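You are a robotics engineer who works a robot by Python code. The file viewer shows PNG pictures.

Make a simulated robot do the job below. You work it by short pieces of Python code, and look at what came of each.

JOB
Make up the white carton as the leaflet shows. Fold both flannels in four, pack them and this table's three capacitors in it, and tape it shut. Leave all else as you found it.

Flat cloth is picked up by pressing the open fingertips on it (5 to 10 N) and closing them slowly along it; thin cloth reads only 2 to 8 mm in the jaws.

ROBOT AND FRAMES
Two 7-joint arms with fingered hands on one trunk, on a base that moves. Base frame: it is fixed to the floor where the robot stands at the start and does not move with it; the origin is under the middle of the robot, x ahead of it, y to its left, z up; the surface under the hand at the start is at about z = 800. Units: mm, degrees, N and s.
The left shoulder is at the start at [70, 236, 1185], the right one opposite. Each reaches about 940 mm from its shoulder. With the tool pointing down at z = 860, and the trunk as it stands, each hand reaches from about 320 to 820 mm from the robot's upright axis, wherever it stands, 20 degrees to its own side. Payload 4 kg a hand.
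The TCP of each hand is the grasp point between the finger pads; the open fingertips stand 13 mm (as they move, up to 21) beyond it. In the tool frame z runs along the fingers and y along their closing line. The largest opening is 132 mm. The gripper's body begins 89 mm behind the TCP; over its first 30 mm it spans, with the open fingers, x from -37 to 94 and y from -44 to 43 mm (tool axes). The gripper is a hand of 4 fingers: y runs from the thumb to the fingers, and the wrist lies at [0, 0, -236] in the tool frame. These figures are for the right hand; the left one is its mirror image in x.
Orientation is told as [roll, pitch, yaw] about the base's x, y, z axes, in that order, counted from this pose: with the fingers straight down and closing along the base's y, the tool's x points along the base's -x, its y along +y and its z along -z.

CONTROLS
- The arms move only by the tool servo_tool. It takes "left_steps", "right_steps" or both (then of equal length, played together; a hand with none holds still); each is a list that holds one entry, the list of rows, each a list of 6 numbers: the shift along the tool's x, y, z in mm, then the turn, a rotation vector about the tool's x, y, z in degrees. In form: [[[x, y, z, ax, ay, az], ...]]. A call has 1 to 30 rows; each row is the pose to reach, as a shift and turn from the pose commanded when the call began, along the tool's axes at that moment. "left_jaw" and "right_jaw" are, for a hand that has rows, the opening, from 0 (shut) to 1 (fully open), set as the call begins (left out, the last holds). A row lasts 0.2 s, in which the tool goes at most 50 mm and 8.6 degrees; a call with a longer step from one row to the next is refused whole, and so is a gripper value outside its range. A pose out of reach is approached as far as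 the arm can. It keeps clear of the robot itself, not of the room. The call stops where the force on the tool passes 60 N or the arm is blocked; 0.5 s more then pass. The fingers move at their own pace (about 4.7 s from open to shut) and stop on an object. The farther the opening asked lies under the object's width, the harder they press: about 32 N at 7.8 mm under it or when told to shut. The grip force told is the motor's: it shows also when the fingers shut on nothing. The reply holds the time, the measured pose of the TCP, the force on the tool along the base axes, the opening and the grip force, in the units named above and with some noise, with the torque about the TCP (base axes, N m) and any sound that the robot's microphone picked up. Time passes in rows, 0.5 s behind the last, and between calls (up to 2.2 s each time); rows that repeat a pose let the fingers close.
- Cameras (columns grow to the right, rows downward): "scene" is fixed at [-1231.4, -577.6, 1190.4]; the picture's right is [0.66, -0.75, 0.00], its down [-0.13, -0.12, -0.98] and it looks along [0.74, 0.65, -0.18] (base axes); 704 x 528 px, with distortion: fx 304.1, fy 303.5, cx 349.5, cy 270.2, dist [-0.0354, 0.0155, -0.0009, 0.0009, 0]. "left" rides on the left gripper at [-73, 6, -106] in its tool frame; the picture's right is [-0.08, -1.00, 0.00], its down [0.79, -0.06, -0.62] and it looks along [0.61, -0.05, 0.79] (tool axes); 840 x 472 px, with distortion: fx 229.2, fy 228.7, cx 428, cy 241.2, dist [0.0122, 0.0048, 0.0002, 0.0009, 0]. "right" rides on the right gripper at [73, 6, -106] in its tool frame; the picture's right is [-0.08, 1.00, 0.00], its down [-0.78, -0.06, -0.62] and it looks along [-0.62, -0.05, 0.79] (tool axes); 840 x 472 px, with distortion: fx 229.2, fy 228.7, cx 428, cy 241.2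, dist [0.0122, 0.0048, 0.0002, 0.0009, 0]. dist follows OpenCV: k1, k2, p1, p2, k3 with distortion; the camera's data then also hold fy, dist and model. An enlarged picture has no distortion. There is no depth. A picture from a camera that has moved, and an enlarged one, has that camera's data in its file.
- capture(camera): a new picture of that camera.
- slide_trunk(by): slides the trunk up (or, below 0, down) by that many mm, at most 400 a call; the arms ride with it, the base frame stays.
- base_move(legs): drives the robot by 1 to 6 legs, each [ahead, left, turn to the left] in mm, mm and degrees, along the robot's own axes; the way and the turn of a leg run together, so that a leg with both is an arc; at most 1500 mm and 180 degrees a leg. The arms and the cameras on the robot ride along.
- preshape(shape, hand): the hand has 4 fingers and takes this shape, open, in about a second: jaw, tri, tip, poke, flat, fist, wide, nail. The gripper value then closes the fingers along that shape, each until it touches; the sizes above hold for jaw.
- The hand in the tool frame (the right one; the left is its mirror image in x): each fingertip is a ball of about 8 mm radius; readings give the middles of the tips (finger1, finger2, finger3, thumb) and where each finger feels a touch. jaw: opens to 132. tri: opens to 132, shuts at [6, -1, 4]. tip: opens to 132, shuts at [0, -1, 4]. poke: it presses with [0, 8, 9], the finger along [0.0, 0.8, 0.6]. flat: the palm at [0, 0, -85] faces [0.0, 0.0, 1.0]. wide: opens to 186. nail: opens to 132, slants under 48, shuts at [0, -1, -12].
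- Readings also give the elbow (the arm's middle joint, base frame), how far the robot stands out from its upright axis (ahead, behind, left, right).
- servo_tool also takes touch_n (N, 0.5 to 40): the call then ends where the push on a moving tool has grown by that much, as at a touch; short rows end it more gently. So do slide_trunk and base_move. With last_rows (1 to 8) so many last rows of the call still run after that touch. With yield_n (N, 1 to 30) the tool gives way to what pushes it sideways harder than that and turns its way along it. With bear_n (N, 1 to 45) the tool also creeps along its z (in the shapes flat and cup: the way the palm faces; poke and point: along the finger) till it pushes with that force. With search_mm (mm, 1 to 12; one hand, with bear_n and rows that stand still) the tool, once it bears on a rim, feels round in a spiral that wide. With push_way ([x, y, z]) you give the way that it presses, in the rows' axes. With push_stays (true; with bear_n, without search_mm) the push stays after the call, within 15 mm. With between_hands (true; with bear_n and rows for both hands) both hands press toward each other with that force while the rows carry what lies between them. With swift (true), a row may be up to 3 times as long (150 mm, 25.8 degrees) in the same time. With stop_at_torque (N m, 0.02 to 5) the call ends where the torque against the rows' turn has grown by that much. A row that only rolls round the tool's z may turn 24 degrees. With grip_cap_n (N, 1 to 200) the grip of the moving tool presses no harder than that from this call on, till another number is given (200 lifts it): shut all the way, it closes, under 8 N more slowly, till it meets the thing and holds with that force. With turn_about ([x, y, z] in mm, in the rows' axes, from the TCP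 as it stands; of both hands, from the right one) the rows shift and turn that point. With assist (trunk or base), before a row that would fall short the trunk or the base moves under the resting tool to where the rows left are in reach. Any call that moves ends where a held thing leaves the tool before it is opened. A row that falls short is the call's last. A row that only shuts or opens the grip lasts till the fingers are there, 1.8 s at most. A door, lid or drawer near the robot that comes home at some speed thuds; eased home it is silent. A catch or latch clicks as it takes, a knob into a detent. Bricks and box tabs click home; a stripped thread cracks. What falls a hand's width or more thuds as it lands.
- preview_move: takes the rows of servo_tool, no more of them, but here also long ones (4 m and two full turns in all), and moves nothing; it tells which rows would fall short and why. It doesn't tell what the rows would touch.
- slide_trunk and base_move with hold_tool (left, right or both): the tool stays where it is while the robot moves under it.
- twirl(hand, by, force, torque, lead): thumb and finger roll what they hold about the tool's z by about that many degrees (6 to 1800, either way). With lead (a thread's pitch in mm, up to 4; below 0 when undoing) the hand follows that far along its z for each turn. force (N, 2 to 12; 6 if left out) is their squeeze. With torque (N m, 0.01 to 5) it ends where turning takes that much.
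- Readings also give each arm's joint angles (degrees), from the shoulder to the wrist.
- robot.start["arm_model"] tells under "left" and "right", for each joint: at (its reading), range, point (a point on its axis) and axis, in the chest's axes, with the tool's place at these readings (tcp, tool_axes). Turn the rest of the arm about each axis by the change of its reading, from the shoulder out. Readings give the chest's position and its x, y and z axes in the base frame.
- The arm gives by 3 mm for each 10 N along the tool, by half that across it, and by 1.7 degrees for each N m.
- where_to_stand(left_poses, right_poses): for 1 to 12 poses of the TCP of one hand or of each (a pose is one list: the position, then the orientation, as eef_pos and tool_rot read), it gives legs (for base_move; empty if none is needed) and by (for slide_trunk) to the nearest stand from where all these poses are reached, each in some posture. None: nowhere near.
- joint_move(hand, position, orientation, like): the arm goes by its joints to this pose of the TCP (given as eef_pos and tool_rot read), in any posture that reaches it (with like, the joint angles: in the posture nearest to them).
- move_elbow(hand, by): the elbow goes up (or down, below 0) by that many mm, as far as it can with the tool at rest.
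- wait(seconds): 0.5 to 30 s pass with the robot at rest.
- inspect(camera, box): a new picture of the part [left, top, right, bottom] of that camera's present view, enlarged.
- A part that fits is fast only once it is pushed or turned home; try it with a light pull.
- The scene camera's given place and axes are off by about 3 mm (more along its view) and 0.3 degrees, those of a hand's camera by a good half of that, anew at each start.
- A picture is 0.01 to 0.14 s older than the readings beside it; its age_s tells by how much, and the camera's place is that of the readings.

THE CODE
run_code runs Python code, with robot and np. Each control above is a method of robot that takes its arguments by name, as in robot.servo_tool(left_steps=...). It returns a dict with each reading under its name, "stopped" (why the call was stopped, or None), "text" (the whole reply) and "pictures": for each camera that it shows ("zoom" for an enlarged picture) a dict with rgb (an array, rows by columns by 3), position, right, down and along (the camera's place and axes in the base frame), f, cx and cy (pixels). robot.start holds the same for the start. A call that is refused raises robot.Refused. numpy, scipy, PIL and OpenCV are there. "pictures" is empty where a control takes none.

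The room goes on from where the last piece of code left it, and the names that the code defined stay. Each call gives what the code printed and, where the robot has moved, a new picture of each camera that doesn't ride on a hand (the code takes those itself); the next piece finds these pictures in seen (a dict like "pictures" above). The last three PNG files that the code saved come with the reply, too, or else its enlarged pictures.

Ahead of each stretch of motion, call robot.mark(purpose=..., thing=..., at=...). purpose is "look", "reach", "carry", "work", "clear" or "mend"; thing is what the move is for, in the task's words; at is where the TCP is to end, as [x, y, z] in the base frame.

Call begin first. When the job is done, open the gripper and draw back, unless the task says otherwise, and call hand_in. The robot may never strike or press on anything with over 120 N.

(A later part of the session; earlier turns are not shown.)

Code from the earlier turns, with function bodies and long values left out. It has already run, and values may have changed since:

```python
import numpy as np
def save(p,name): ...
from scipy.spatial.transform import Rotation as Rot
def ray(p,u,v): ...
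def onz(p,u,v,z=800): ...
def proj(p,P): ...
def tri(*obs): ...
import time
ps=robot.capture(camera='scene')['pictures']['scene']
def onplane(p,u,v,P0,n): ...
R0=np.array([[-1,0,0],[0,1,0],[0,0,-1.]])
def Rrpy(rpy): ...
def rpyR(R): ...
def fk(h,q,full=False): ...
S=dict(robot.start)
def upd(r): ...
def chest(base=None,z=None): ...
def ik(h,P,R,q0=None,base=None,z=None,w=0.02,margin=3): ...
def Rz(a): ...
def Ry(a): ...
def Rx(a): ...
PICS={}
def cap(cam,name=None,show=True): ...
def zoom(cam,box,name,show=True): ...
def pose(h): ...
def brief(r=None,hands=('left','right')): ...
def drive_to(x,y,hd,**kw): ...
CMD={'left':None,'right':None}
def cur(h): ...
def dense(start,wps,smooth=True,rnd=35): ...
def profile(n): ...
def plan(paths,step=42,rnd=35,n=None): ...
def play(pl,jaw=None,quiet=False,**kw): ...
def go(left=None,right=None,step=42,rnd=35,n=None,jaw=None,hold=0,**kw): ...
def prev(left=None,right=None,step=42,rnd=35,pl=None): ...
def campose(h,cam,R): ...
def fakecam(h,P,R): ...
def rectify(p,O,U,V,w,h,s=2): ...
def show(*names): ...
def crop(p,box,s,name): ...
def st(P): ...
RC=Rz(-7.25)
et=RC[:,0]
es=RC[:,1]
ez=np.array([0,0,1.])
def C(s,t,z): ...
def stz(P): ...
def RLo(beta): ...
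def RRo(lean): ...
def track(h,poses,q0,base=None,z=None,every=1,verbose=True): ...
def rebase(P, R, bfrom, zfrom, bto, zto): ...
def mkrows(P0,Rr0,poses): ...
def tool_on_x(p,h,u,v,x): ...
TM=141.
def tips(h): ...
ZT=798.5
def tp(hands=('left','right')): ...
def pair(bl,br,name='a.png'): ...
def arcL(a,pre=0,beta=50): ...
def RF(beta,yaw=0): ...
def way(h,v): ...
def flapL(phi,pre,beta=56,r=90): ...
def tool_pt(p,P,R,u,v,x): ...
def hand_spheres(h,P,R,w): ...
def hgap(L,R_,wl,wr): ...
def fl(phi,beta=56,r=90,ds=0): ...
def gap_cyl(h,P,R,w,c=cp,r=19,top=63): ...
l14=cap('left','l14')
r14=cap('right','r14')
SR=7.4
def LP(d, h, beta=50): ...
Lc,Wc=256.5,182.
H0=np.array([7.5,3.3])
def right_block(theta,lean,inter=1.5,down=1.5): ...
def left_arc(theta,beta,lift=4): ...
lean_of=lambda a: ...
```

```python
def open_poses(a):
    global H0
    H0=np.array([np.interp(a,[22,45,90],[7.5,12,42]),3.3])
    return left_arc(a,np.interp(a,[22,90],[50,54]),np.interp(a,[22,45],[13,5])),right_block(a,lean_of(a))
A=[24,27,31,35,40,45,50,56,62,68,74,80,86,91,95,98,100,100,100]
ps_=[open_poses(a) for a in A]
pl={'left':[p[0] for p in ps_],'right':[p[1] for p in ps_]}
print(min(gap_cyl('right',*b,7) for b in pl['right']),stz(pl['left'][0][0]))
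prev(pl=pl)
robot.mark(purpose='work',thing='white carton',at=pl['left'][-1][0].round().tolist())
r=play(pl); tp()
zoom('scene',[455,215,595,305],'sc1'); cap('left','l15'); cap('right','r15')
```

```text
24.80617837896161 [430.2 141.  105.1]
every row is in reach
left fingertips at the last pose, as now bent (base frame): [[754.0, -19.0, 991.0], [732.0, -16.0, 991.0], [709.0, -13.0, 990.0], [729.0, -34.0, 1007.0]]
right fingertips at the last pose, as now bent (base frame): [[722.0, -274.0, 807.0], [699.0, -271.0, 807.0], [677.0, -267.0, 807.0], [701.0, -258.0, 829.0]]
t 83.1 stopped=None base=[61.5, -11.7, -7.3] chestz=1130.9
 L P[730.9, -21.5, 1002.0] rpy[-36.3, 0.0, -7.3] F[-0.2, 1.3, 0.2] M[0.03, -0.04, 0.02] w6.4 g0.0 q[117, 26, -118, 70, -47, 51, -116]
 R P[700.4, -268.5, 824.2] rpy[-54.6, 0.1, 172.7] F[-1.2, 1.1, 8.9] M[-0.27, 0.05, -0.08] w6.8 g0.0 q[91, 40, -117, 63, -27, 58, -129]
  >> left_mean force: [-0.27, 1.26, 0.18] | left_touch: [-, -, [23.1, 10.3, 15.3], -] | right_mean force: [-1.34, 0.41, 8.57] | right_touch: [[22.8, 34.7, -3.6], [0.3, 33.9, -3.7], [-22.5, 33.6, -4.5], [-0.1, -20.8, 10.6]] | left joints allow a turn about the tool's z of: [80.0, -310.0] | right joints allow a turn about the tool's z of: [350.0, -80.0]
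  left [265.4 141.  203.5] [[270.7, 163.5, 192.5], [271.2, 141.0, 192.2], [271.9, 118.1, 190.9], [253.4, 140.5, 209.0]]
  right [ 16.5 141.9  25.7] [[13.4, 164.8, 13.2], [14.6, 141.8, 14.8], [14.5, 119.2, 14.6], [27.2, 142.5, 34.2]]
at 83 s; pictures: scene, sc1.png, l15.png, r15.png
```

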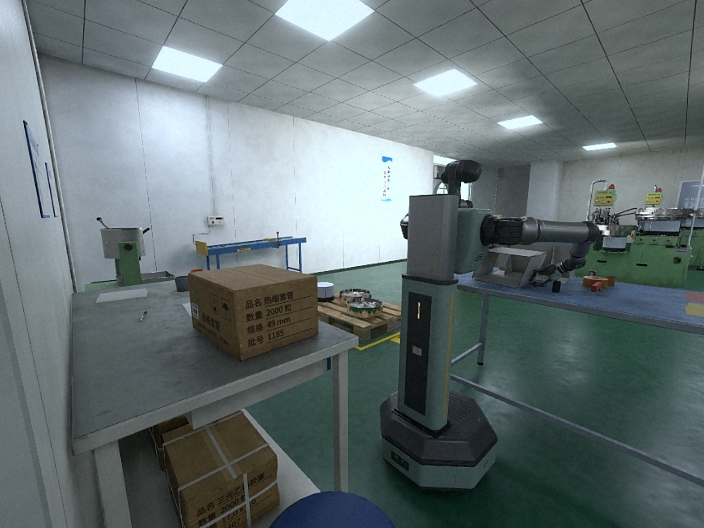

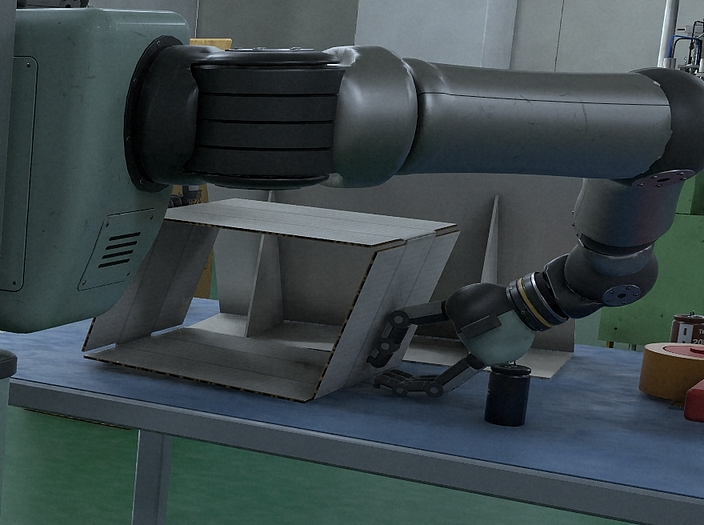

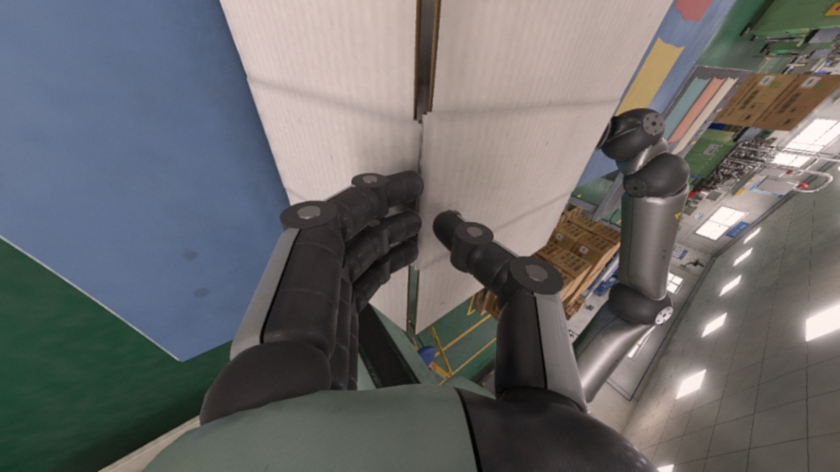

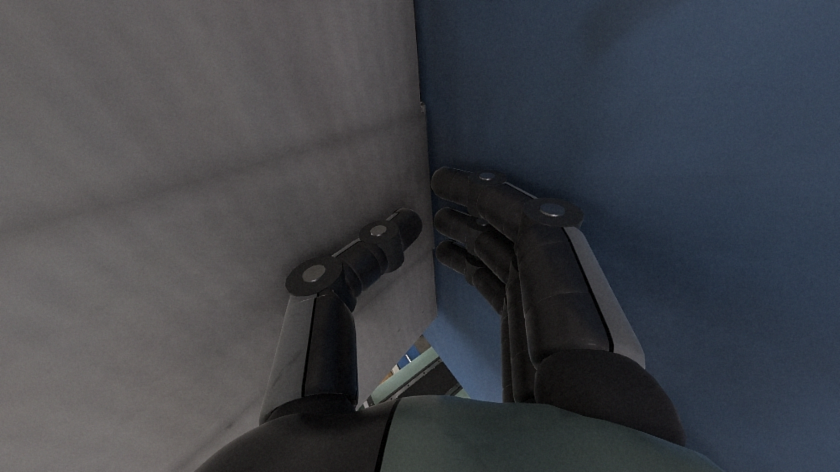

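```python
sc=PICS['sc1']
a=stz(onplane(sc,378,247,C(0,0,0),et)); b=stz(onplane(sc,312,400,C(0,0,0),et)); c=stz(onplane(sc,84,355,C(0,0,0),et))
print(a,b,c,np.degrees(np.arctan2(a[2]-b[2],a[0]-b[0])))
l15=PICS['l15']; print(stz(onz(l15,423,115,ZT+186)),stz(onz(l15,618,100,ZT+186)),stz(onz(l15,415,335,ZT+186)))
robot.mark(purpose='work',thing='white carton',at=open_poses(80)[0][0].round().tolist())
Pr_,Rr_=CMD['right']
pl={'left':[open_poses(a)[0] for a in (98,94,90,86,83,81,80)],'right':[(Pr_+[0,0,min(2.5,k)],Rr_) for k in range(1,8)]}
r=play(pl); tp()
sc=zoom('scene',[455,215,595,305],'sc1'); cap('left','l16')
```

```text
[ -1.9   0.  181.9] [46.5 -0.   8.5] [305.9  -0.   18.1] 105.60671257612101
[259.7 193.3 186. ] [ 30.9 196.4 186. ] [254.  -10.6 186. ]
t 85.0 stopped=None base=[61.5, -11.8, -7.3] chestz=1130.6
 L P[737.9, 34.6, 1001.4] rpy[-36.3, 0.0, -7.3] F[-0.2, -0.2, -0.3] M[-0.01, -0.03, 0.02] w6.4 g0.1 q[119, 31, -122, 70, -48, 54, -122]
 R P[700.3, -268.8, 825.3] rpy[-54.7, 0.1, 172.7] F[0.5, 1.2, 6.0] M[-0.17, -0.03, -0.08] w6.8 g0.1 q[91, 40, -116, 63, -27, 58, -129]
  >> right_touch: [[23.0, 34.8, -3.1], [-0.3, 34.3, -4.3], [-22.8, 35.8, -5.1], -] | left joints allow a turn about the tool's z of: [70.0, -310.0] | right joints allow a turn about the tool's z of: [350.0, -80.0]
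  left [322.  140.9 202.9] [[327.3, 163.4, 191.9], [327.8, 140.9, 191.6], [327.1, 118.0, 191.7], [310.0, 140.4, 208.4]]
  right [ 16.2 141.9  26.8] [[14.1, 165.1, 13.6], [14.3, 142.1, 14.1], [13.2, 120.0, 14.3], [26.2, 141.6, 36.3]]
at 85 s; pictures: scene, sc1.png, l16.png
```

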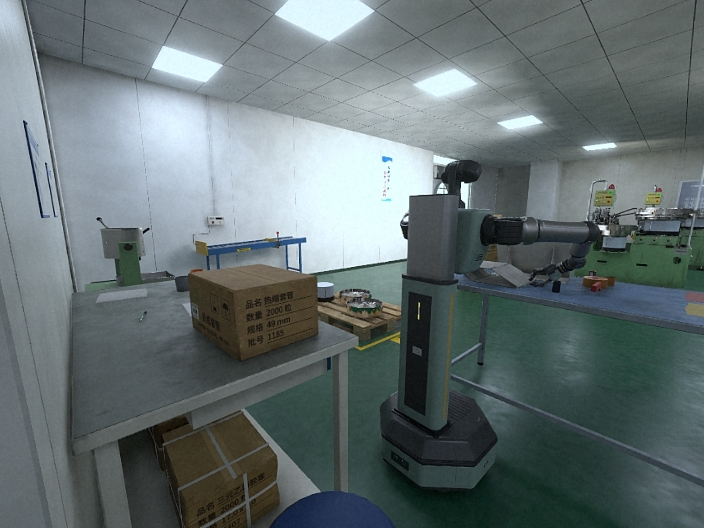

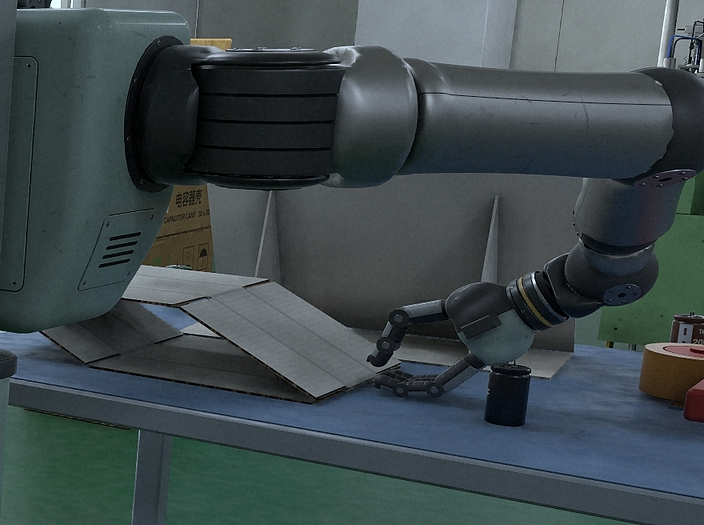

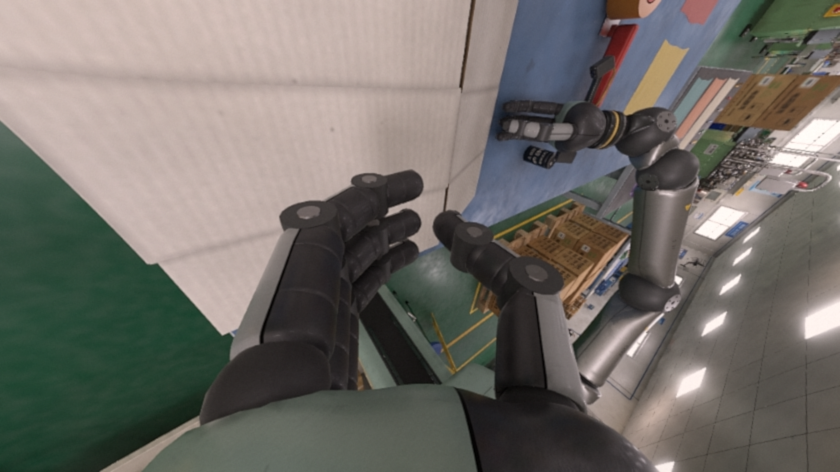

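```python
sc=PICS['sc1']
a=stz(onplane(sc,181,306,C(0,0,0),et)); b=stz(onplane(sc,313,401,C(0,0,0),et)); c=stz(onplane(sc,84,363,C(0,0,0),et))
print(a,b,c,np.degrees(np.arctan2(a[2]-b[2],a[0]-b[0])))
l16=PICS['l16']; r16=cap('right','r16')
for z in (85,95): print(z,stz(onz(l16,147,263,ZT+z)),stz(onz(l16,223,335,ZT+z)),stz(onz(l16,462,88,ZT+z)),stz(onz(l16,449,186,ZT+z)))
```

```text
[195.1   0.   93.3] [45.4  0.   7.6] [305.1   0.    8.3] 29.78685546053284
85 [466.1  89.5  85. ] [462.   -6.7  85. ] [197.5 194.8  85. ] [195.8  89.9  85. ]
95 [462.3  95.7  95. ] [458.4   4.3  95. ] [207.  195.7  95. ] [205.4  96.1  95. ]
at 85 s; pictures: r16.png
```

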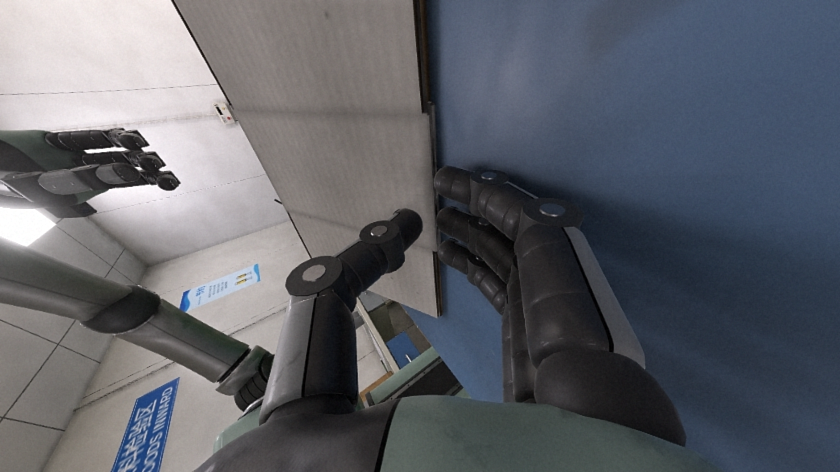

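```python
print(stz(onz(r16,434,102,ZT+3)))
from scipy.optimize import fsolve
def seg_d(p,a,u):
    k=max(0,(p-a)@u); return np.linalg.norm(p-a-k*u)
def left_groove(theta,beta,h0,pre=1.5,lift=0):
    th=np.radians(theta); l=np.radians(90-beta); H2=np.array([h0+Lc+Wc*np.cos(th),3.3+Wc*np.sin(th)+lift])
    f=lambda y,z: np.array([y*np.cos(l)-z*np.sin(l),-y*np.sin(l)-z*np.cos(l)])
    TH=[(f(-12.5,4),8),(f(-14.5,13.4),.5)]; FI=[(f(11,5.5),8),(f(10.2,14.9),.5)]
    zt=H2[1]+3.1+max(r-p[1] for p,r in TH)
    u=np.array([-np.cos(th),-np.sin(th)]); ss=np.arange(45,-30,-0.1)
    for s_ in ss:
        T=np.array([H2[0]+s_,zt])
        if min(seg_d(T+p,H2,u)-3.1-r for p,r in FI)<=0: break
    T=T-pre*np.array([np.cos(th/2),np.sin(th/2)])
    return (C(T[0],TM,T[1]),RLo(beta))
def right_block(theta,lean,h0,inter=1.0,down=0.3):
    l=np.radians(lean); th=np.radians(theta)
    circ=[((10.7,5.5),8),((25.9,-9.5),10),((38,-45),10.5),((-12.5,4),8),((-14.5,13.4),0.5),((10.2,14.9),0.5),((-24,-15),10),((-42,-45),11),((0,-112),45)]
    pts=np.array([[-y*np.cos(l)+z*np.sin(l),-y*np.sin(l)-z*np.cos(l),r] for (y,z),r in circ])
    z0=(pts[:,2]-pts[:,1]).max()-down; u=np.array([np.cos(th),np.sin(th)])
    for s_ in np.arange(-90,20,0.1):
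        if min(seg_d(np.array([s_+a,z0+down+b]),np.array([0,3.3]),u)-3.1-r for a,b,r in pts)<=0: break
    return (C(h0+s_+inter,TM,z0),RRo(lean))
h0f=lambda a: np.interp(a,[30,50,105],[47,54,100])
betaf=lambda a: np.interp(a,[30,90,170],[50,52,85])
leanf=lambda a: np.interp(a,[30,50,90,120],[45,48,55,63])
A=[30,32,35,39,44,50,57,64,71,78,85,92,99,105,110,114,117,119,120]
pl={'left':[left_groove(a,betaf(a),h0f(a),lift=2) for a in A],'right':[right_block(a,leanf(a),h0f(a)) for a in A]}
for a,l_,r_ in list(zip(A,pl['left'],pl['right']))[::3]: print(a,stz(l_[0]),stz(r_[0]),round(gap_cyl('right',*r_,7)))
L0=pl['left'][0]; R0b=pl['right'][0]
appr=plan({'left':[(C(440,TM,175),RLo(52)),(L0[0]+es*32+ez*12,RLo(50)),(L0[0]+es*22,RLo(50)),(L0[0]+es*3,L0[1])],'right':[(R0b[0]-es*3+ez*1,R0b[1])]},step=35,rnd=14)
prev(pl={h:appr[h]+pl[h] for h in pl})
```

```text
[ 38.  197.3   3. ]
30 [464.6 141.  102. ] [ 41.2 141.   21.3] 54
39 [451.6 141.  125.5] [ 44.  141.   21.9] 55
57 [419.  141.  163.5] [ 51.5 141.   23.1] 56
78 [375.7 141.  188.8] [ 60.7 141.   24.6] 57
99 [327.7 141.  191.3] [ 68.8 141.   26.4] 52
114 [287.7 141.  179. ] [ 64.3 141.   27.9] 43
120 [270.9 141.  171. ] [ 57.4 141.   28.5] 37
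every row is in reach
left fingertips at the last pose, as now bent (base frame): [[755.0, -12.0, 961.0], [732.0, -9.0, 960.0], [710.0, -6.0, 960.0], [730.0, -29.0, 973.0]]
right fingertips at the last pose, as now bent (base frame): [[728.0, -230.0, 813.0], [705.0, -227.0, 813.0], [682.0, -225.0, 813.0], [706.0, -219.0, 837.0]]
at 85 s; pictures: scene
```

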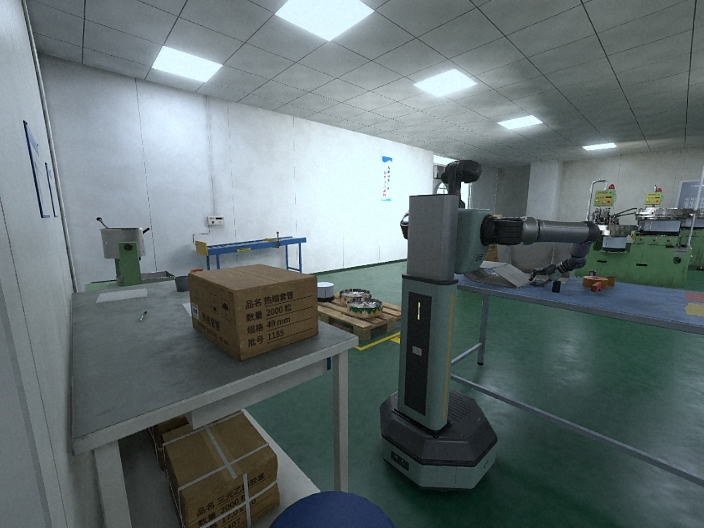

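```python
h0f=lambda a: np.interp(a,[29,50,105],[43,52,100])
A=[29,31,35,39,44,50,57,64,71,78,85,92,99,105,110,114,117,119,120,120,120]
pl={'left':[left_groove(a,betaf(a),h0f(a),lift=0 if a<33 else 2) for a in A],'right':[right_block(a,leanf(a),h0f(a)) for a in A]}
L0=pl['left'][0]; R0b=pl['right'][0]
appr=plan({'left':[(C(445,TM,170),RLo(52)),(L0[0]+es*34+ez*12,RLo(50)),(L0[0]+es*22,RLo(50)),(L0[0]+es*2,L0[1])],'right':[(R0b[0]-es*3+ez*1,R0b[1])]},step=35,rnd=14)
robot.mark(purpose='reach',thing='white carton',at=L0[0].round().tolist())
r=play(appr)
robot.mark(purpose='work',thing='white carton',at=pl['left'][-1][0].round().tolist())
r=play(pl); tp()
sc=zoom('scene',[455,215,595,305],'sc1'); cap('left','l16')
```

```text
t 87.3 stopped=None base=[61.5, -11.8, -7.3] chestz=1130.6
 L P[756.4, 175.7, 895.8] rpy[-39.7, 0.0, -7.4] F[-0.2, 0.2, 0.1] M[0.0, -0.01, 0.02] w6.4 g0.1 q[111, 40, -133, 62, -40, 62, -136]
 R P[701.6, -250.1, 821.2] rpy[-45.1, 0.1, 173.1] F[-0.6, -0.4, 2.1] M[-0.1, 0.01, -0.04] w7.6 g0.1 q[97, 37, -120, 67, -32, 50, -128]
  >> right_touch: [-, [-0.5, 33.4, -3.0], [-23.4, 34.4, -2.6], -] | left joints allow a turn about the tool's z of: [50.0, -340.0] | right joints allow a turn about the tool's z of: [340.0, -70.0]
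t 92.0 stopped=None base=[61.5, -11.8, -7.3] chestz=1129.8
 L P[731.4, -17.2, 970.5] rpy[-25.8, 0.2, -7.2] F[-0.2, 2.1, 0.1] M[0.0, -0.07, 0.07] w7.6 g0.1 q[118, 20, -123, 69, -52, 48, -118]
 R P[704.9, -228.6, 828.0] rpy[-63.2, -0.1, 172.8] F[-1.2, -0.5, 4.5] M[0.04, -0.01, -0.08] w7.2 g0.1 q[85, 40, -109, 63, -21, 59, -126]
  >> left_mean force: [-0.12, 2.25, 0.04] | left_touch: [[-24.5, 10.7, 14.2], -, [20.6, 9.3, 13.9], -] | right_mean force: [-1.21, -0.34, 4.2] | right_touch: [[22.9, 35.7, -5.7], [0.3, 36.4, -6.0], [-22.0, 35.1, -5.9], [0.2, -52.6, -34.8]] | left joints allow a turn about the tool's z of: [70.0, -310.0] | right joints allow a turn about the tool's z of: [350.0, -90.0]
  left [269.7 141.  172. ] [[277.9, 163.4, 162.4], [278.2, 140.8, 162.1], [277.7, 118.0, 162.6], [256.1, 141.5, 174.1]]
  right [ 56.7 141.4  29.5] [[56.5, 164.2, 17.3], [56.4, 140.9, 17.1], [56.2, 118.3, 17.6], [66.2, 140.8, 39.5]]
at 92 s; pictures: scene, sc1.png, l16.png
```

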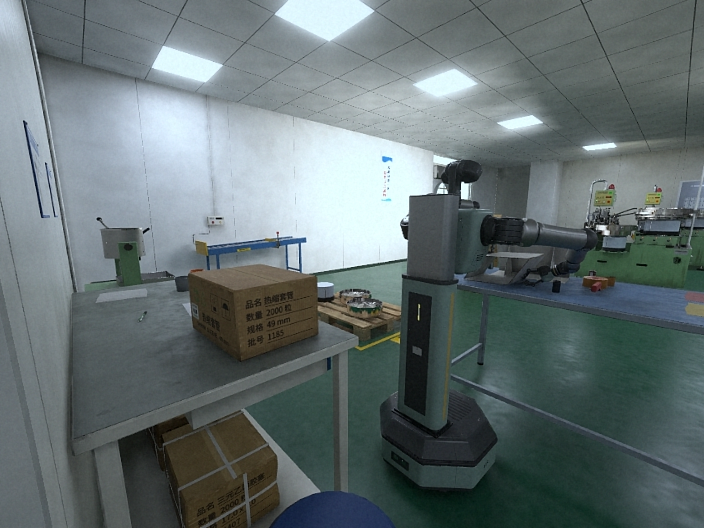

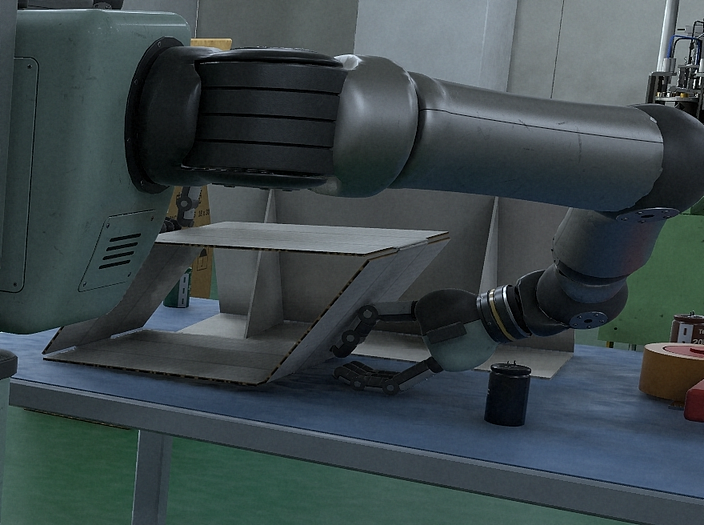

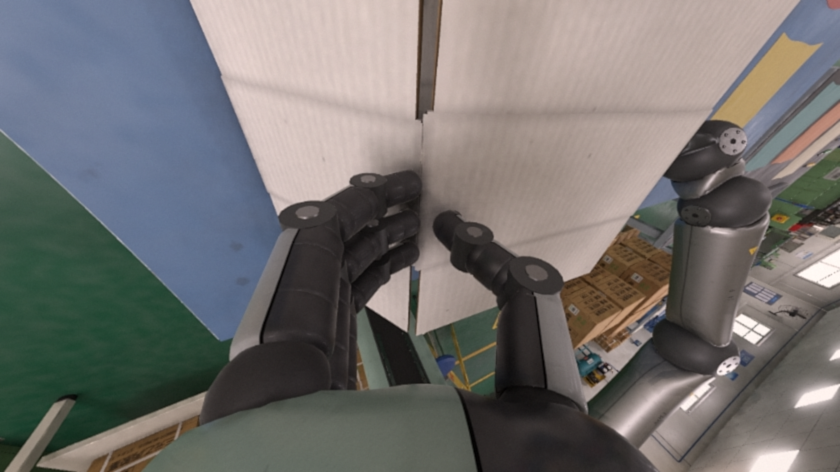

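```python
sc=PICS['sc1']
def ang_scene(sc,tr,br,t=0):
    a=stz(onplane(sc,*tr,C(0,t,0),et)); b=stz(onplane(sc,*br,C(0,t,0),et)); print(a,b,'angle',np.degrees(np.arctan2(a[2]-b[2],a[0]-b[0])).round(1))
ang_scene(sc,(368,259),(266,383))
Pr_,Rr_=CMD['right']
robot.mark(purpose='clear',thing='white carton',at=C(-95,TM,150).round().tolist())
Lk=left_groove(123,betaf(123),100,pre=3)
r=go(left=[Lk],n=2,quiet=True)
pl=plan({'right':[(Pr_-Rr_[:,2]*30+ez*6,Rr_),(C(-40,TM,95),RRo(60)),(C(-100,TM-10,150),RRo(50))]},step=30)
print(min(gap_cyl('right',*b,7) for b in pl['right']))
r=play(pl); brief(hands=['left']); tp()
sc=zoom('scene',[455,215,595,305],'sc1')
```

```text
[  6.3   0.  168.3] [95.2  0.  19.2] angle 120.8
31.031295746593592
t 95.9 stopped=None base=[61.5, -11.8, -7.3] chestz=1129.8
 R P[675.3, -382.2, 947.4] rpy[-49.9, 0.0, 172.9] F[-0.1, 0.3, -0.2] M[-0.01, -0.02, -0.05] w6.8 g0.0 q[113, 45, -134, 62, -34, 72, -132]
  >> left_touch: [-, -, [21.0, 9.9, 13.9], -] | right joints allow a turn about the tool's z of: [350.0, -60.0]
t 95.9 stopped=None base=[61.5, -11.8, -7.3] chestz=1129.8
 L P[730.7, -26.5, 961.9] rpy[-24.2, 0.1, -7.2] F[-0.3, 0.1, 0.0] M[0.03, -0.04, 0.02] w7.2 g0.1 q[118, 19, -123, 69, -52, 47, -117]
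  left [260.4 141.5 163.4] [[269.7, 164.5, 153.2], [269.2, 141.3, 153.8], [269.2, 118.3, 154.1], [246.7, 142.0, 165.1]]
  right [-99.4 131.4 148.9] [[-103.2, 154.9, 136.9], [-102.6, 130.9, 136.9], [-103.3, 108.4, 136.4], [-87.9, 130.8, 156.4]]
at 96 s; pictures: scene, sc1.png
```

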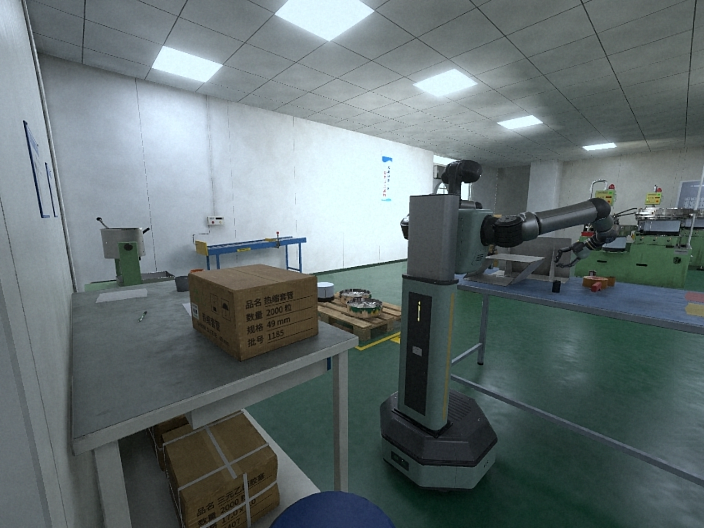

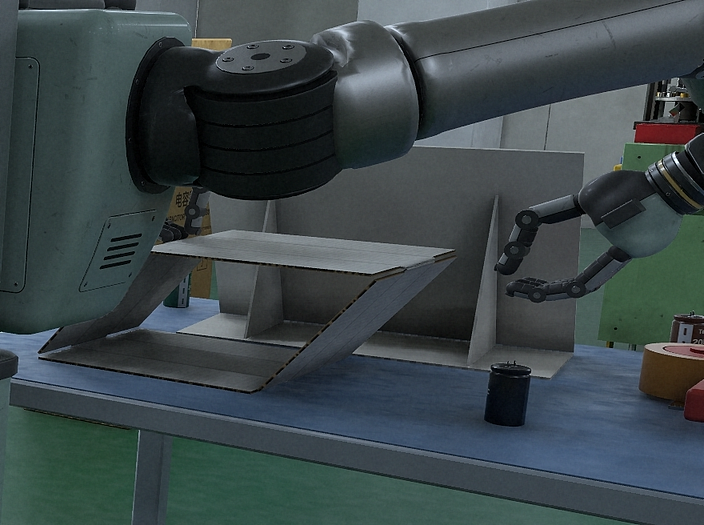

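```python
sc=PICS['sc1']; ang_scene(sc,(376,277),(256,391))
r=upd(robot.wait(seconds=1)); brief(r,hands=['left'])
robot.mark(purpose='work',thing='white carton',at=left_groove(96,betaf(96),104)[0].round().tolist())
pl={'left':[left_groove(a,betaf(a),104,pre=3) for a in (123,121,118,115,112,109,106,103,100,98,96,96,96,96)]}
r=play(pl); tp(['left'])
sc=zoom('scene',[455,215,595,305],'sc1'); cap('left','l17')
```

```text
[ -3.1   0.  150.2] [104.9   0.    8.4] angle 127.3
t 96.9 stopped=None base=[61.5, -11.8, -7.3] chestz=1129.8
 L P[730.7, -26.5, 961.9] rpy[-24.3, 0.1, -7.2] F[-0.3, -0.2, 0.2] M[0.05, -0.04, 0.03] w7.2 g0.1 q[118, 19, -123, 69, -52, 47, -117]
  >> left_mean force: [-0.24, -0.01, 0.01] | right_mean force: [-0.37, 0.4, -0.14]
t 99.7 stopped=None base=[61.5, -11.8, -7.3] chestz=1129.8
 L P[741.3, 57.2, 988.0] rpy[-35.5, 0.1, -7.0] F[-0.3, 0.5, -0.4] M[-0.05, -0.05, 0.05] w7.2 g0.1 q[118, 32, -124, 70, -49, 54, -124]
  >> left_mean force: [-0.28, 0.41, -0.36] | left_touch: [[-23.9, 7.4, 12.0], -, -, -] | right_mean force: [-0.34, 0.44, -0.15] | left joints allow a turn about the tool's z of: [70.0, -320.0]
  left [344.8 141.4 189.5] [[351.2, 163.7, 179.2], [351.5, 141.3, 178.4], [351.9, 117.9, 178.1], [331.7, 142.0, 193.8]]
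at 100 s; pictures: scene, sc1.png, l17.png
```

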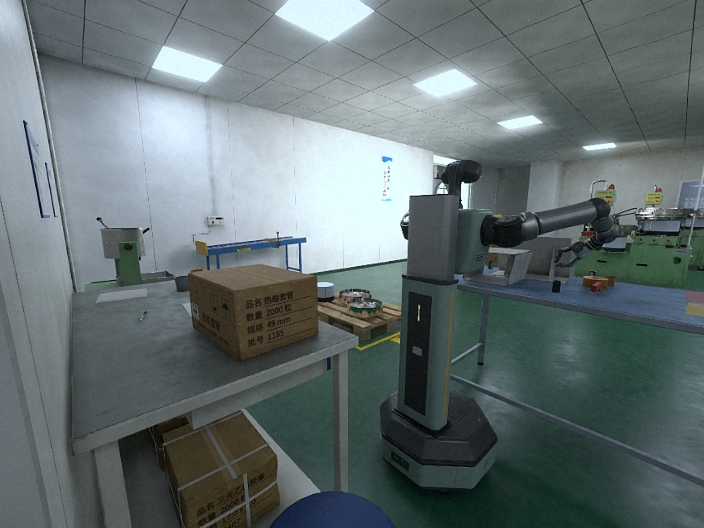

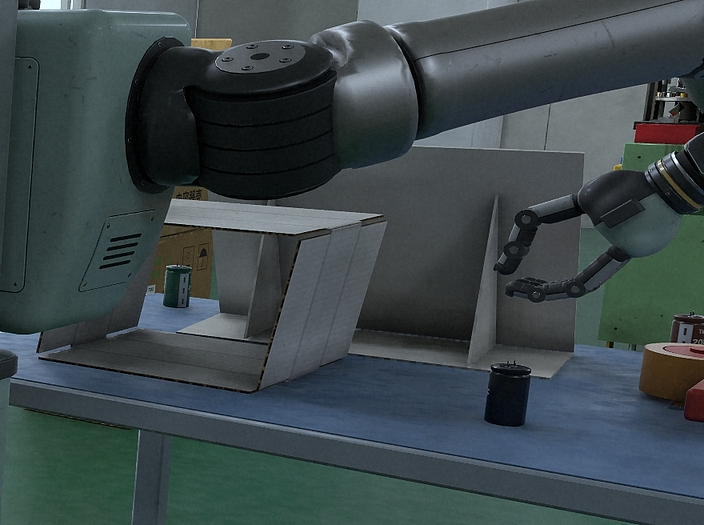

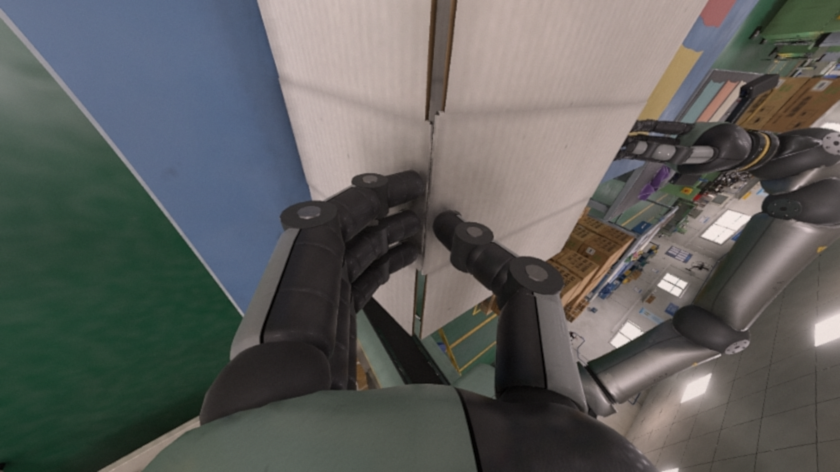

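```python
sc=PICS['sc1']; ang_scene(sc,(301,241),(258,391))
for k in range(3):
    r=upd(robot.wait(seconds=2)); print(S['t'],r['left_mean force'],r.get('left_touch'),r['right_mean force'])
sc=zoom('scene',[455,215,595,305],'sc1')
```

```text
[ 73.4   0.  180.8] [102.8   0.    8.7] angle 99.7
101.7 [-0.28, 0.36, -0.38] [[-24.3, 7.0, 11.6], None, None, None] [-0.35, 0.47, -0.16]
103.7 [-0.28, 0.37, -0.41] [[-24.1, 7.0, 10.0], None, None, None] [-0.4, 0.44, -0.18]
105.7 [-0.26, 0.46, -0.4] [[-24.2, 7.1, 11.5], None, None, None] [-0.41, 0.43, -0.17]
at 106 s; pictures: scene, sc1.png
```

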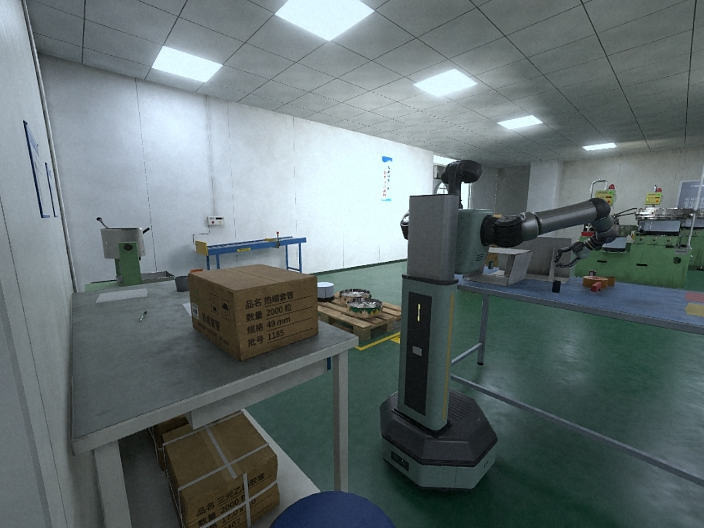

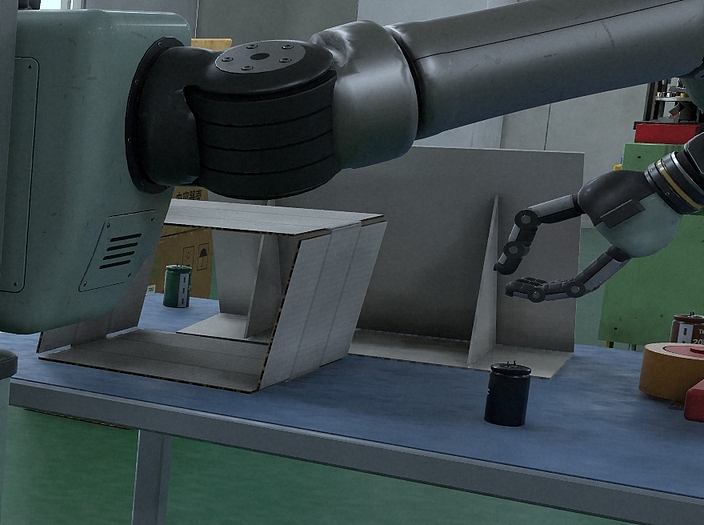

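```python
l17=PICS['l17']
for u,v in[(438,112),(646,103),(421,338),(426,270)]: print(stz(onz(l17,u,v,ZT+184)))
# chest extent from the first scene picture (base at the origin)
for u,v in[(478,205),(476,245),(462,262),(450,300),(393,300)]: print('chest',onplane(ps,u,v,[0,-130,0],[0,1,0]))
def arm_pts(h,q,base,z):
    c,A=chest(base,z); P,R,pts=fk(h,q,True); pts=pts@A.T+c
    return pts[1],pts[3],pts[5]   # shoulder, elbow, wrist
def caps(h,q,base,z):
    s_,e_,w_=arm_pts(h,q,base,z)
    return np.array([s_+(e_-s_)*u for u in np.linspace(0,1,7)]+[e_+(w_-e_)*u for u in np.linspace(0,1,7)[1:]]),np.r_[[58]*7,[50]*6]
def body_gap(pts,rs,base,z):
    c,A=chest(base,z); p=(pts-c)@A
    d=np.maximum(np.abs(p-[25,0,-85])-[115,140,150],0); return (np.linalg.norm(d,axis=1)-rs).min()
def gunpose(cen,top,psi,d,h,lam,Ga=200.,Gb=33.):
    tr=-et*np.cos(np.radians(psi))+es*np.sin(np.radians(psi)); tz=np.cross(ez,tr)*-1
    l=np.radians(lam); up=np.sin(l)*tr+np.cos(l)*ez; b=-np.cos(l)*tr+np.sin(l)*ez
    G=cen+tr*d+ez*(top+h)+Ga*up+Gb*b
    return G,up,b,tz
STK=[(-142,-50,-5),(-142,5,0),(-60,12,20),(40,12,40),(142,0,50),(142,-50,52),(150,-50,25)]
for sgn in (1,-1):
    G,up,b,tz=gunpose(C(200,50,0),193,0,*STK[0]); y=sgn*b; print(sgn,'tool x',np.cross(y,tz),'z',tz)
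```

```text
[340.5 197.  184. ]
[ 86.3 197.1 184. ]
[334.8   4.3 184. ]
[337.6  98.3 184. ]
chest [ 110.9 -130.  1235.4]
chest [ 121.4 -130.  1064.9]
chest [ -30.  -130.  1007.5]
chest [-127.9 -130.   870.7]
chest [-531.2 -130.   957.3]
1 tool x [ 0.1 -0.   1. ] z [ 0.1  1.  -0. ]
-1 tool x [-0.1  0.  -1. ] z [ 0.1  1.  -0. ]
at 106 s; pictures: none, as the robot has not moved
```

```python
def gunTCP(cen,top,psi,d,h,lam):
    G,up,b,tz=gunpose(cen,top,psi,d,h,lam); return G,np.stack([np.cross(b,tz),b,tz],1)
def baseC(s,t,hd=0): p=C(s,t,0); return (p[0],p[1],-7.25+hd)
def holder(cen,top,psi,d=0,off=68,lean=25):
    tr=-et*np.cos(np.radians(psi))+es*np.sin(np.radians(psi)); tz=-np.cross(ez,tr)*1.0; tz=np.cross(tr,ez)*-1
    tz=es*np.cos(np.radians(psi))+et*np.sin(np.radians(psi))
    return cen+tr*d+tz*off+ez*(top+15),RC@Rz(-psi)@Rx(-lean)@R0
import itertools
res=[]
t0=time.time()
for psi,sb,tb,zt in itertools.product((0,20,35),(50,150,250),(-400,-460,-520),(1185,1300)):
    cen=C(220,50,0); base=baseC(sb,tb); q=np.array([110,45,-125,80,-40,50,-40.]); worst=0; bg=1e9; qs=[]
    for k in STK:
        P,R=gunTCP(cen,193,psi,*k); q,e,er=ik('right',P,R,q0=q,base=base,z=zt); worst=max(worst,e+3*er); qs.append(q)
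        a,ra=caps('right',q,base,zt); hs,hr_=hand_spheres('right',P,R,26)
        bg=min(bg,body_gap(np.vstack([a[7:],hs]),np.r_[ra[7:],hr_],base,zt))
    ql,e,er=ik('left',*holder(cen,193,psi),q0=[110,40,-120,70,-50,50,-130],base=base,z=zt)
    res.append((psi,sb,tb,zt,round(worst,1),round(bg),round(e+3*er,1),np.round(qs[0]).astype(int).tolist(),np.round(qs[-2]).astype(int).tolist()))
for x in res:
    if x[4]<6 and x[5]>0: print(x)
print(time.time()-t0)
```

```text
(35, 50, -520, 1185, np.float64(5.4), 10, np.float64(4.8), [108, 29, -129, 91, 28, -6, -160], [118, -20, -108, 120, -25, -78, -169])
10.867577314376831
at 106 s; pictures: none, as the robot has not moved
```

```python
res=[]
for psi,sb,tb,zt in itertools.product((0,20,35),(50,150,250),(-400,-460,-520),(1185,1300)):
    cen=C(220,50,0); base=baseC(sb,tb); q=np.array([110,45,-125,80,-20,50,140.]); worst=0; bg=1e9; qs=[];es_=[]
    for k in STK:
        P,R=gunTCP(cen,193,psi,*k); q,e,er=ik('right',P,R,q0=q,base=base,z=zt); es_.append(round(e+3*er)); qs.append(q)
        a,ra=caps('right',q,base,zt); hs,hr_=hand_spheres('right',P,R,26)
        bg=min(bg,body_gap(np.vstack([a[7:],hs]),np.r_[ra[7:],hr_],base,zt))
    ql,e,er=ik('left',*holder(cen,193,psi),q0=[110,40,-120,70,-50,50,-130],base=base,z=zt)
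    res.append((psi,sb,tb,zt,es_,round(bg),round(e+3*er),np.round(qs[0]).astype(int).tolist(),np.round(qs[-2]).astype(int).tolist()))
for x in sorted(res,key=lambda x:max(x[4])+max(0,-x[5])+x[6])[:14]: print(x)
```

```text
(20, 50, -520, 1185, [0, 0, 0, 0, 0, 0, 0], 32, 0, [77, 24, -74, 70, -13, 24, 169], [65, 10, -101, 134, 29, -48, 83])
(20, 50, -520, 1300, [0, 0, 0, 0, 0, 0, 0], 32, 0, [72, 22, -85, 64, 2, 29, 169], [53, 13, -111, 124, 39, -31, 71])
(35, 50, -520, 1300, [0, 0, 0, 0, 0, 0, 0], 11, 0, [70, 34, -88, 87, 9, 3, 169], [58, -10, -120, 107, 67, -47, 66])
(35, 150, -520, 1185, [0, 0, 0, 0, 0, 0, 0], 11, 0, [66, 45, -61, 94, -15, 8, 169], [46, 5, -99, 136, 61, -53, 39])
(35, 150, -520, 1300, [0, 0, 0, 0, 0, 0, 0], 11, 0, [67, 45, -84, 89, 7, 13, 169], [39, 13, -107, 126, 55, -34, 49])
(20, 150, -520, 1300, [0, 0, 0, 0, 4, 0, 0], 32, 0, [71, 33, -84, 68, 0, 36, 169], [78, 13, -144, 135, 71, -27, 73])
(35, 50, -520, 1185, [0, 0, 0, 0, 0, 0, 0], 11, 5, [70, 34, -68, 92, -11, -2, 169], [115, -19, -119, 120, 24, -78, 147])
(0, 50, -520, 1185, [6, 0, 0, 0, 3, 0, 0], 14, 0, [87, -8, -85, 10, -13, 70, 169], [10, -3, -21, 140, -78, -18, 97])
(0, 50, -460, 1300, [0, 0, 0, 0, 8, 0, 0], 9, 0, [74, 9, -85, 46, -7, 53, 164], [83, 17, -144, 137, 53, -13, 84])
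(0, 150, -520, 1300, [5, 0, 0, 0, 9, 0, 0], 69, 0, [77, 0, -89, 11, -3, 78, 169], [88, 44, -144, 138, 36, 9, 89])
(0, 250, -520, 1300, [3, 0, 0, 0, 16, 0, 0], 71, 0, [77, 8, -90, 11, -3, 87, 169], [92, 70, -144, 139, 18, 28, 87])
(0, 50, -520, 1300, [19, 0, 0, 0, 0, 0, 0], 69, 0, [77, -8, -89, 10, -3, 68, 169], [64, 36, -111, 131, 17, -3, 88])
(35, 250, -520, 1300, [0, 0, 0, 1, 21, 0, 3], 11, 0, [63, 54, -78, 87, 4, 24, 169], [63, 18, -136, 138, 81, -30, 53])
(20, 50, -460, 1185, [0, 0, 0, 0, 0, 0, 0], -28, 0, [72, 30, -70, 87, -15, 14, 169], [54, 2, -106, 138, 49, -53, 56])
at 106 s; pictures: none, as the robot has not moved
```

```python
def pinchR(side,theta,beta):
    th=np.radians(theta); u=es*np.cos(th)+ez*np.sin(th); nl=es*np.sin(th)-ez*np.cos(th)
    y=nl if side=='left' else -nl; z=et*np.cos(np.radians(beta))-u*np.sin(np.radians(beta))
    return np.stack([np.cross(y,z),y,z],1)
def pinchP(side,theta,beta,h0,r=95,t=45):
    th=np.radians(theta); u=es*np.cos(th)+ez*np.sin(th); nl=es*np.sin(th)-ez*np.cos(th)
    base=C(h0+(Lc if side=='left' else 0),t,3.3)+(1.5*nl if side=='left' else -1.5*nl)
    R=pinchR(side,theta,beta); return base+u*r+R[:,1]*1.0-R[:,2]*4.5,R
def standup(u,h0,beta,cen_st,yaw,r=95,tg=45,clear=12):
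    # u 0..1: tip up by 90 deg, 1..2: yaw and set down
    G0=C(h0+Lc/2,tg,3.3+r); out={}
    rho=90*min(u,1); a=np.radians(rho); k=np.clip((u-0.45)/1.45,0,1); k=k*k*(3-2*k)
    zg=(285-tg)*np.sin(a)+(r+3.3)*np.cos(a)+clear*min(u*6,1)*np.clip((2-u)*4,0,1)
    Gs=C(cen_st[0],cen_st[1],0); G=G0+(Gs-G0)*k; G[2]=ZT+zg
    A=Rz(yaw*k)@Rot.from_rotvec(es*a).as_matrix()
    for h in('left','right'):
        P,R=pinchP(h,90,beta,h0,r,tg); out[h]=(G+A@(P-G0),A@R)
    return out
Bc=tuple(S['robot x, y, heading']); print(stz(np.array([Bc[0],Bc[1],0])))
for beta,base,zt in((8,Bc,1130),(8,baseC(192,-490),1200),(0,baseC(230,-490),1200)):
  print('----',beta,zt)
  for h,q0 in(('left',[100,30,-110,120,-40,-30,-90]),('right',[100,30,-110,120,-40,-30,-90])):
    track(h,[standup(u,104,beta,(220,45),60)[h] for u in np.linspace(0,2,17)],q0,base=base,z=zt,every=4)
```

```text
[ 190.6 -524.2 -798.5]
---- 8 1130
l 0 [644.  88. 897.] [ 101   33 -133  133  -51  -99  -94] 0.0 0.0
l 4 [ 645.   88. 1053.] [ 128   41 -101  122  -81   -4  -99] 0.0 0.0
l 8 [ 604.   82. 1055.] [ 137   20 -126   86  -81   52 -106] 0.0 0.0
l 12 [ 544.   46. 1055.] [ 135   28 -111  102  -79   46  -60] 0.0 0.0
l 16 [ 526.   25. 1043.] [ 133   29 -107  107  -77   42  -41] 0.0 0.0
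r 0 [ 611. -171.  897.] [  87   30 -117  128  -41 -102 -116] 0.0 0.0
r 4 [ 613. -172. 1053.] [  30   -9  -16  127  -81 -112 -169] 44.5 33.3
r 8 [ 659. -174. 1055.] [  97  -13   19    5  -81 -112 -169] 110.1 32.4
r 12 [ 717. -150. 1055.] [  98  -18   12    5  -81 -112 -169] 63.7 56.1
r 16 [ 734. -133. 1043.] [  98  -20   11    5  -81 -112 -169] 50.7 65.0
---- 8 1200
l 0 [644.  88. 897.] [  91   27 -139  128  -48 -109  -90] 0.0 0.0
l 4 [ 645.   88. 1053.] [ 131   40 -114  133  -72  -12  -89] 0.0 0.0
l 8 [ 604.   82. 1055.] [ 127   30 -115  100  -81   39  -95] 0.0 0.0
l 12 [ 544.   46. 1055.] [ 125   34 -104  115  -78   35  -50] 0.0 0.0
l 16 [ 526.   25. 1043.] [ 123   33 -101  119  -75   32  -32] 0.0 0.0
r 0 [ 611. -171.  897.] [  82   23 -127  124  -41 -110 -106] 0.0 0.0
r 4 [ 613. -172. 1053.] [  19   -6  -19  133  -81 -112 -169] 36.7 27.9
r 8 [ 659. -174. 1055.] [  31  -13  -14  107  -81 -112 -169] 95.4 65.1
r 12 [ 717. -150. 1055.] [ 126  -10 -144   57  -66   62 -169] 3.2 2.4
r 16 [ 734. -133. 1043.] [ 127  -10 -144   61  -56   58 -169] 7.3 5.5
---- 0 1200
l 0 [643.  88. 897.] [  92   18 -144  124  -32 -112  -98] 4.7 3.5
l 4 [ 644.   88. 1053.] [  17    8  -14  141  -81  -96 -169] 30.1 23.1
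l 8 [ 604.   82. 1055.] [   9  -20   -7  138  -72 -112 -169] 73.2 53.1
l 12 [ 543.   46. 1055.] [   6  -14  -18  141  -34 -112 -169] 84.5 42.7
l 16 [ 526.   25. 1043.] [   6   -9  -24  141  -17 -112 -169] 81.4 39.2
r 0 [ 610. -171.  897.] [  92   17 -144  124  -31 -112  -99] 4.7 3.5
r 4 [ 612. -172. 1053.] [  18    8  -14  141  -81  -96 -169] 29.9 23.0
r 8 [ 658. -174. 1055.] [ 123   19 -115   83  -81   33 -139] 0.0 0.0
r 12 [ 717. -150. 1055.] [ 127    3 -134   67  -66   49 -169] 0.0 0.0
r 16 [ 734. -134. 1043.] [ 128   -2 -144   67  -50   55 -169] 0.9 0.7
at 106 s; pictures: none, as the robot has not moved
```

```python
FL=Rot.from_euler('z',180,degrees=True).as_matrix()
def pinchP(side,theta,beta,h0,r=95,t=45):
    th=np.radians(theta); u=es*np.cos(th)+ez*np.sin(th); nl=es*np.sin(th)-ez*np.cos(th)
    base=C(h0+(Lc if side=='left' else 0),t,3.3)+(1.5*nl if side=='left' else -1.5*nl)
    R=pinchR('left',theta,beta); return base+u*r+R[:,1]*1.0-R[:,2]*4.5,R
for beta,zt,tc,yaw in itertools.product((12,25),(1130,),(-30,20),(35,60)):
    out=[]
    for h,q0 in(('left',[100,30,-110,120,-40,-60,-90]),('right',[100,30,-110,120,-40,-60,70])):
        w,Q=track(h,[standup(u,104,beta,(220,tc),yaw,r=105)[h] for u in np.linspace(0,2,49)],q0,base=Bc,z=zt,verbose=False)
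        out.append((h[0],round(w),Q[0].round().astype(int).tolist(),Q[24].round().astype(int).tolist(),Q[-1].round().astype(int).tolist()))
    print(beta,zt,tc,yaw); print('  ',out[0]); print('  ',out[1])
```

```text
12 1130 -30 35
   ('l', 140, [101, 39, -127, 135, -53, -92, -99], [138, 17, -132, 84, -81, 59, -119], [138, 34, -112, 112, -77, 49, -69])
   ('r', 239, [85, 34, -110, 131, -36, -98, 52], [34, -10, -13, 117, 0, -112, -85], [34, -8, -17, 117, 0, -112, -107])
12 1130 -30 60
   ('l', 140, [101, 39, -127, 135, -53, -92, -99], [138, 21, -127, 89, -81, 56, -106], [134, 38, -101, 122, -72, 45, -28])
   ('r', 233, [85, 34, -110, 131, -36, -98, 52], [39, -10, -13, 111, 0, -112, -93], [46, -11, -20, 99, 0, -112, -129])
12 1130 20 35
   ('l', 140, [101, 39, -127, 135, -53, -92, -99], [137, 14, -135, 79, -81, 61, -122], [136, 29, -117, 100, -78, 50, -78])
   ('r', 233, [85, 34, -110, 131, -36, -98, 52], [38, -11, -12, 112, 0, -112, -86], [46, -10, -14, 98, 0, -112, -109])
12 1130 20 60
   ('l', 140, [101, 39, -127, 135, -53, -92, -99], [138, 19, -129, 85, -81, 58, -109], [133, 34, -105, 112, -74, 44, -37])
   ('r', 227, [85, 34, -110, 131, -36, -98, 52], [42, -10, -12, 105, 0, -112, -94], [99, -20, -1, 5, -8, -112, -123])
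25 1130 -30 35
   ('l', 133, [43, 50, -51, 137, -58, -79, -147], [137, 9, -144, 76, -81, 75, -129], [134, 35, -116, 105, -76, 59, -76])
   ('r', 286, [52, 40, -71, 133, -20, -91, 6], [36, -11, -11, 112, 0, -112, -85], [37, -6, -20, 112, 0, -112, -108])
25 1130 -30 60
   ('l', 133, [43, 50, -51, 137, -58, -79, -147], [138, 10, -144, 77, -81, 78, -122], [129, 46, -101, 121, -66, 48, -31])
   ('r', 281, [52, 40, -71, 133, -20, -91, 6], [42, -10, -13, 104, 0, -112, -93], [98, -20, 0, 5, -20, -112, -112])
25 1130 20 35
   ('l', 133, [43, 50, -51, 137, -58, -79, -147], [136, 9, -144, 73, -81, 75, -130], [133, 27, -122, 92, -78, 62, -87])
   ('r', 281, [52, 40, -71, 133, -20, -91, 6], [40, -12, -10, 106, 0, -112, -85], [97, -18, -6, 5, 0, -112, -109])
25 1130 20 60
   ('l', 133, [43, 50, -51, 137, -58, -79, -147], [136, 10, -144, 75, -81, 77, -122], [127, 41, -104, 110, -70, 49, -40])
   ('r', 277, [52, 40, -71, 133, -20, -91, 6], [48, -11, -12, 94, 0, -112, -94], [98, -20, -4, 5, -16, -112, -117])
at 106 s; pictures: none, as the robot has not moved
```

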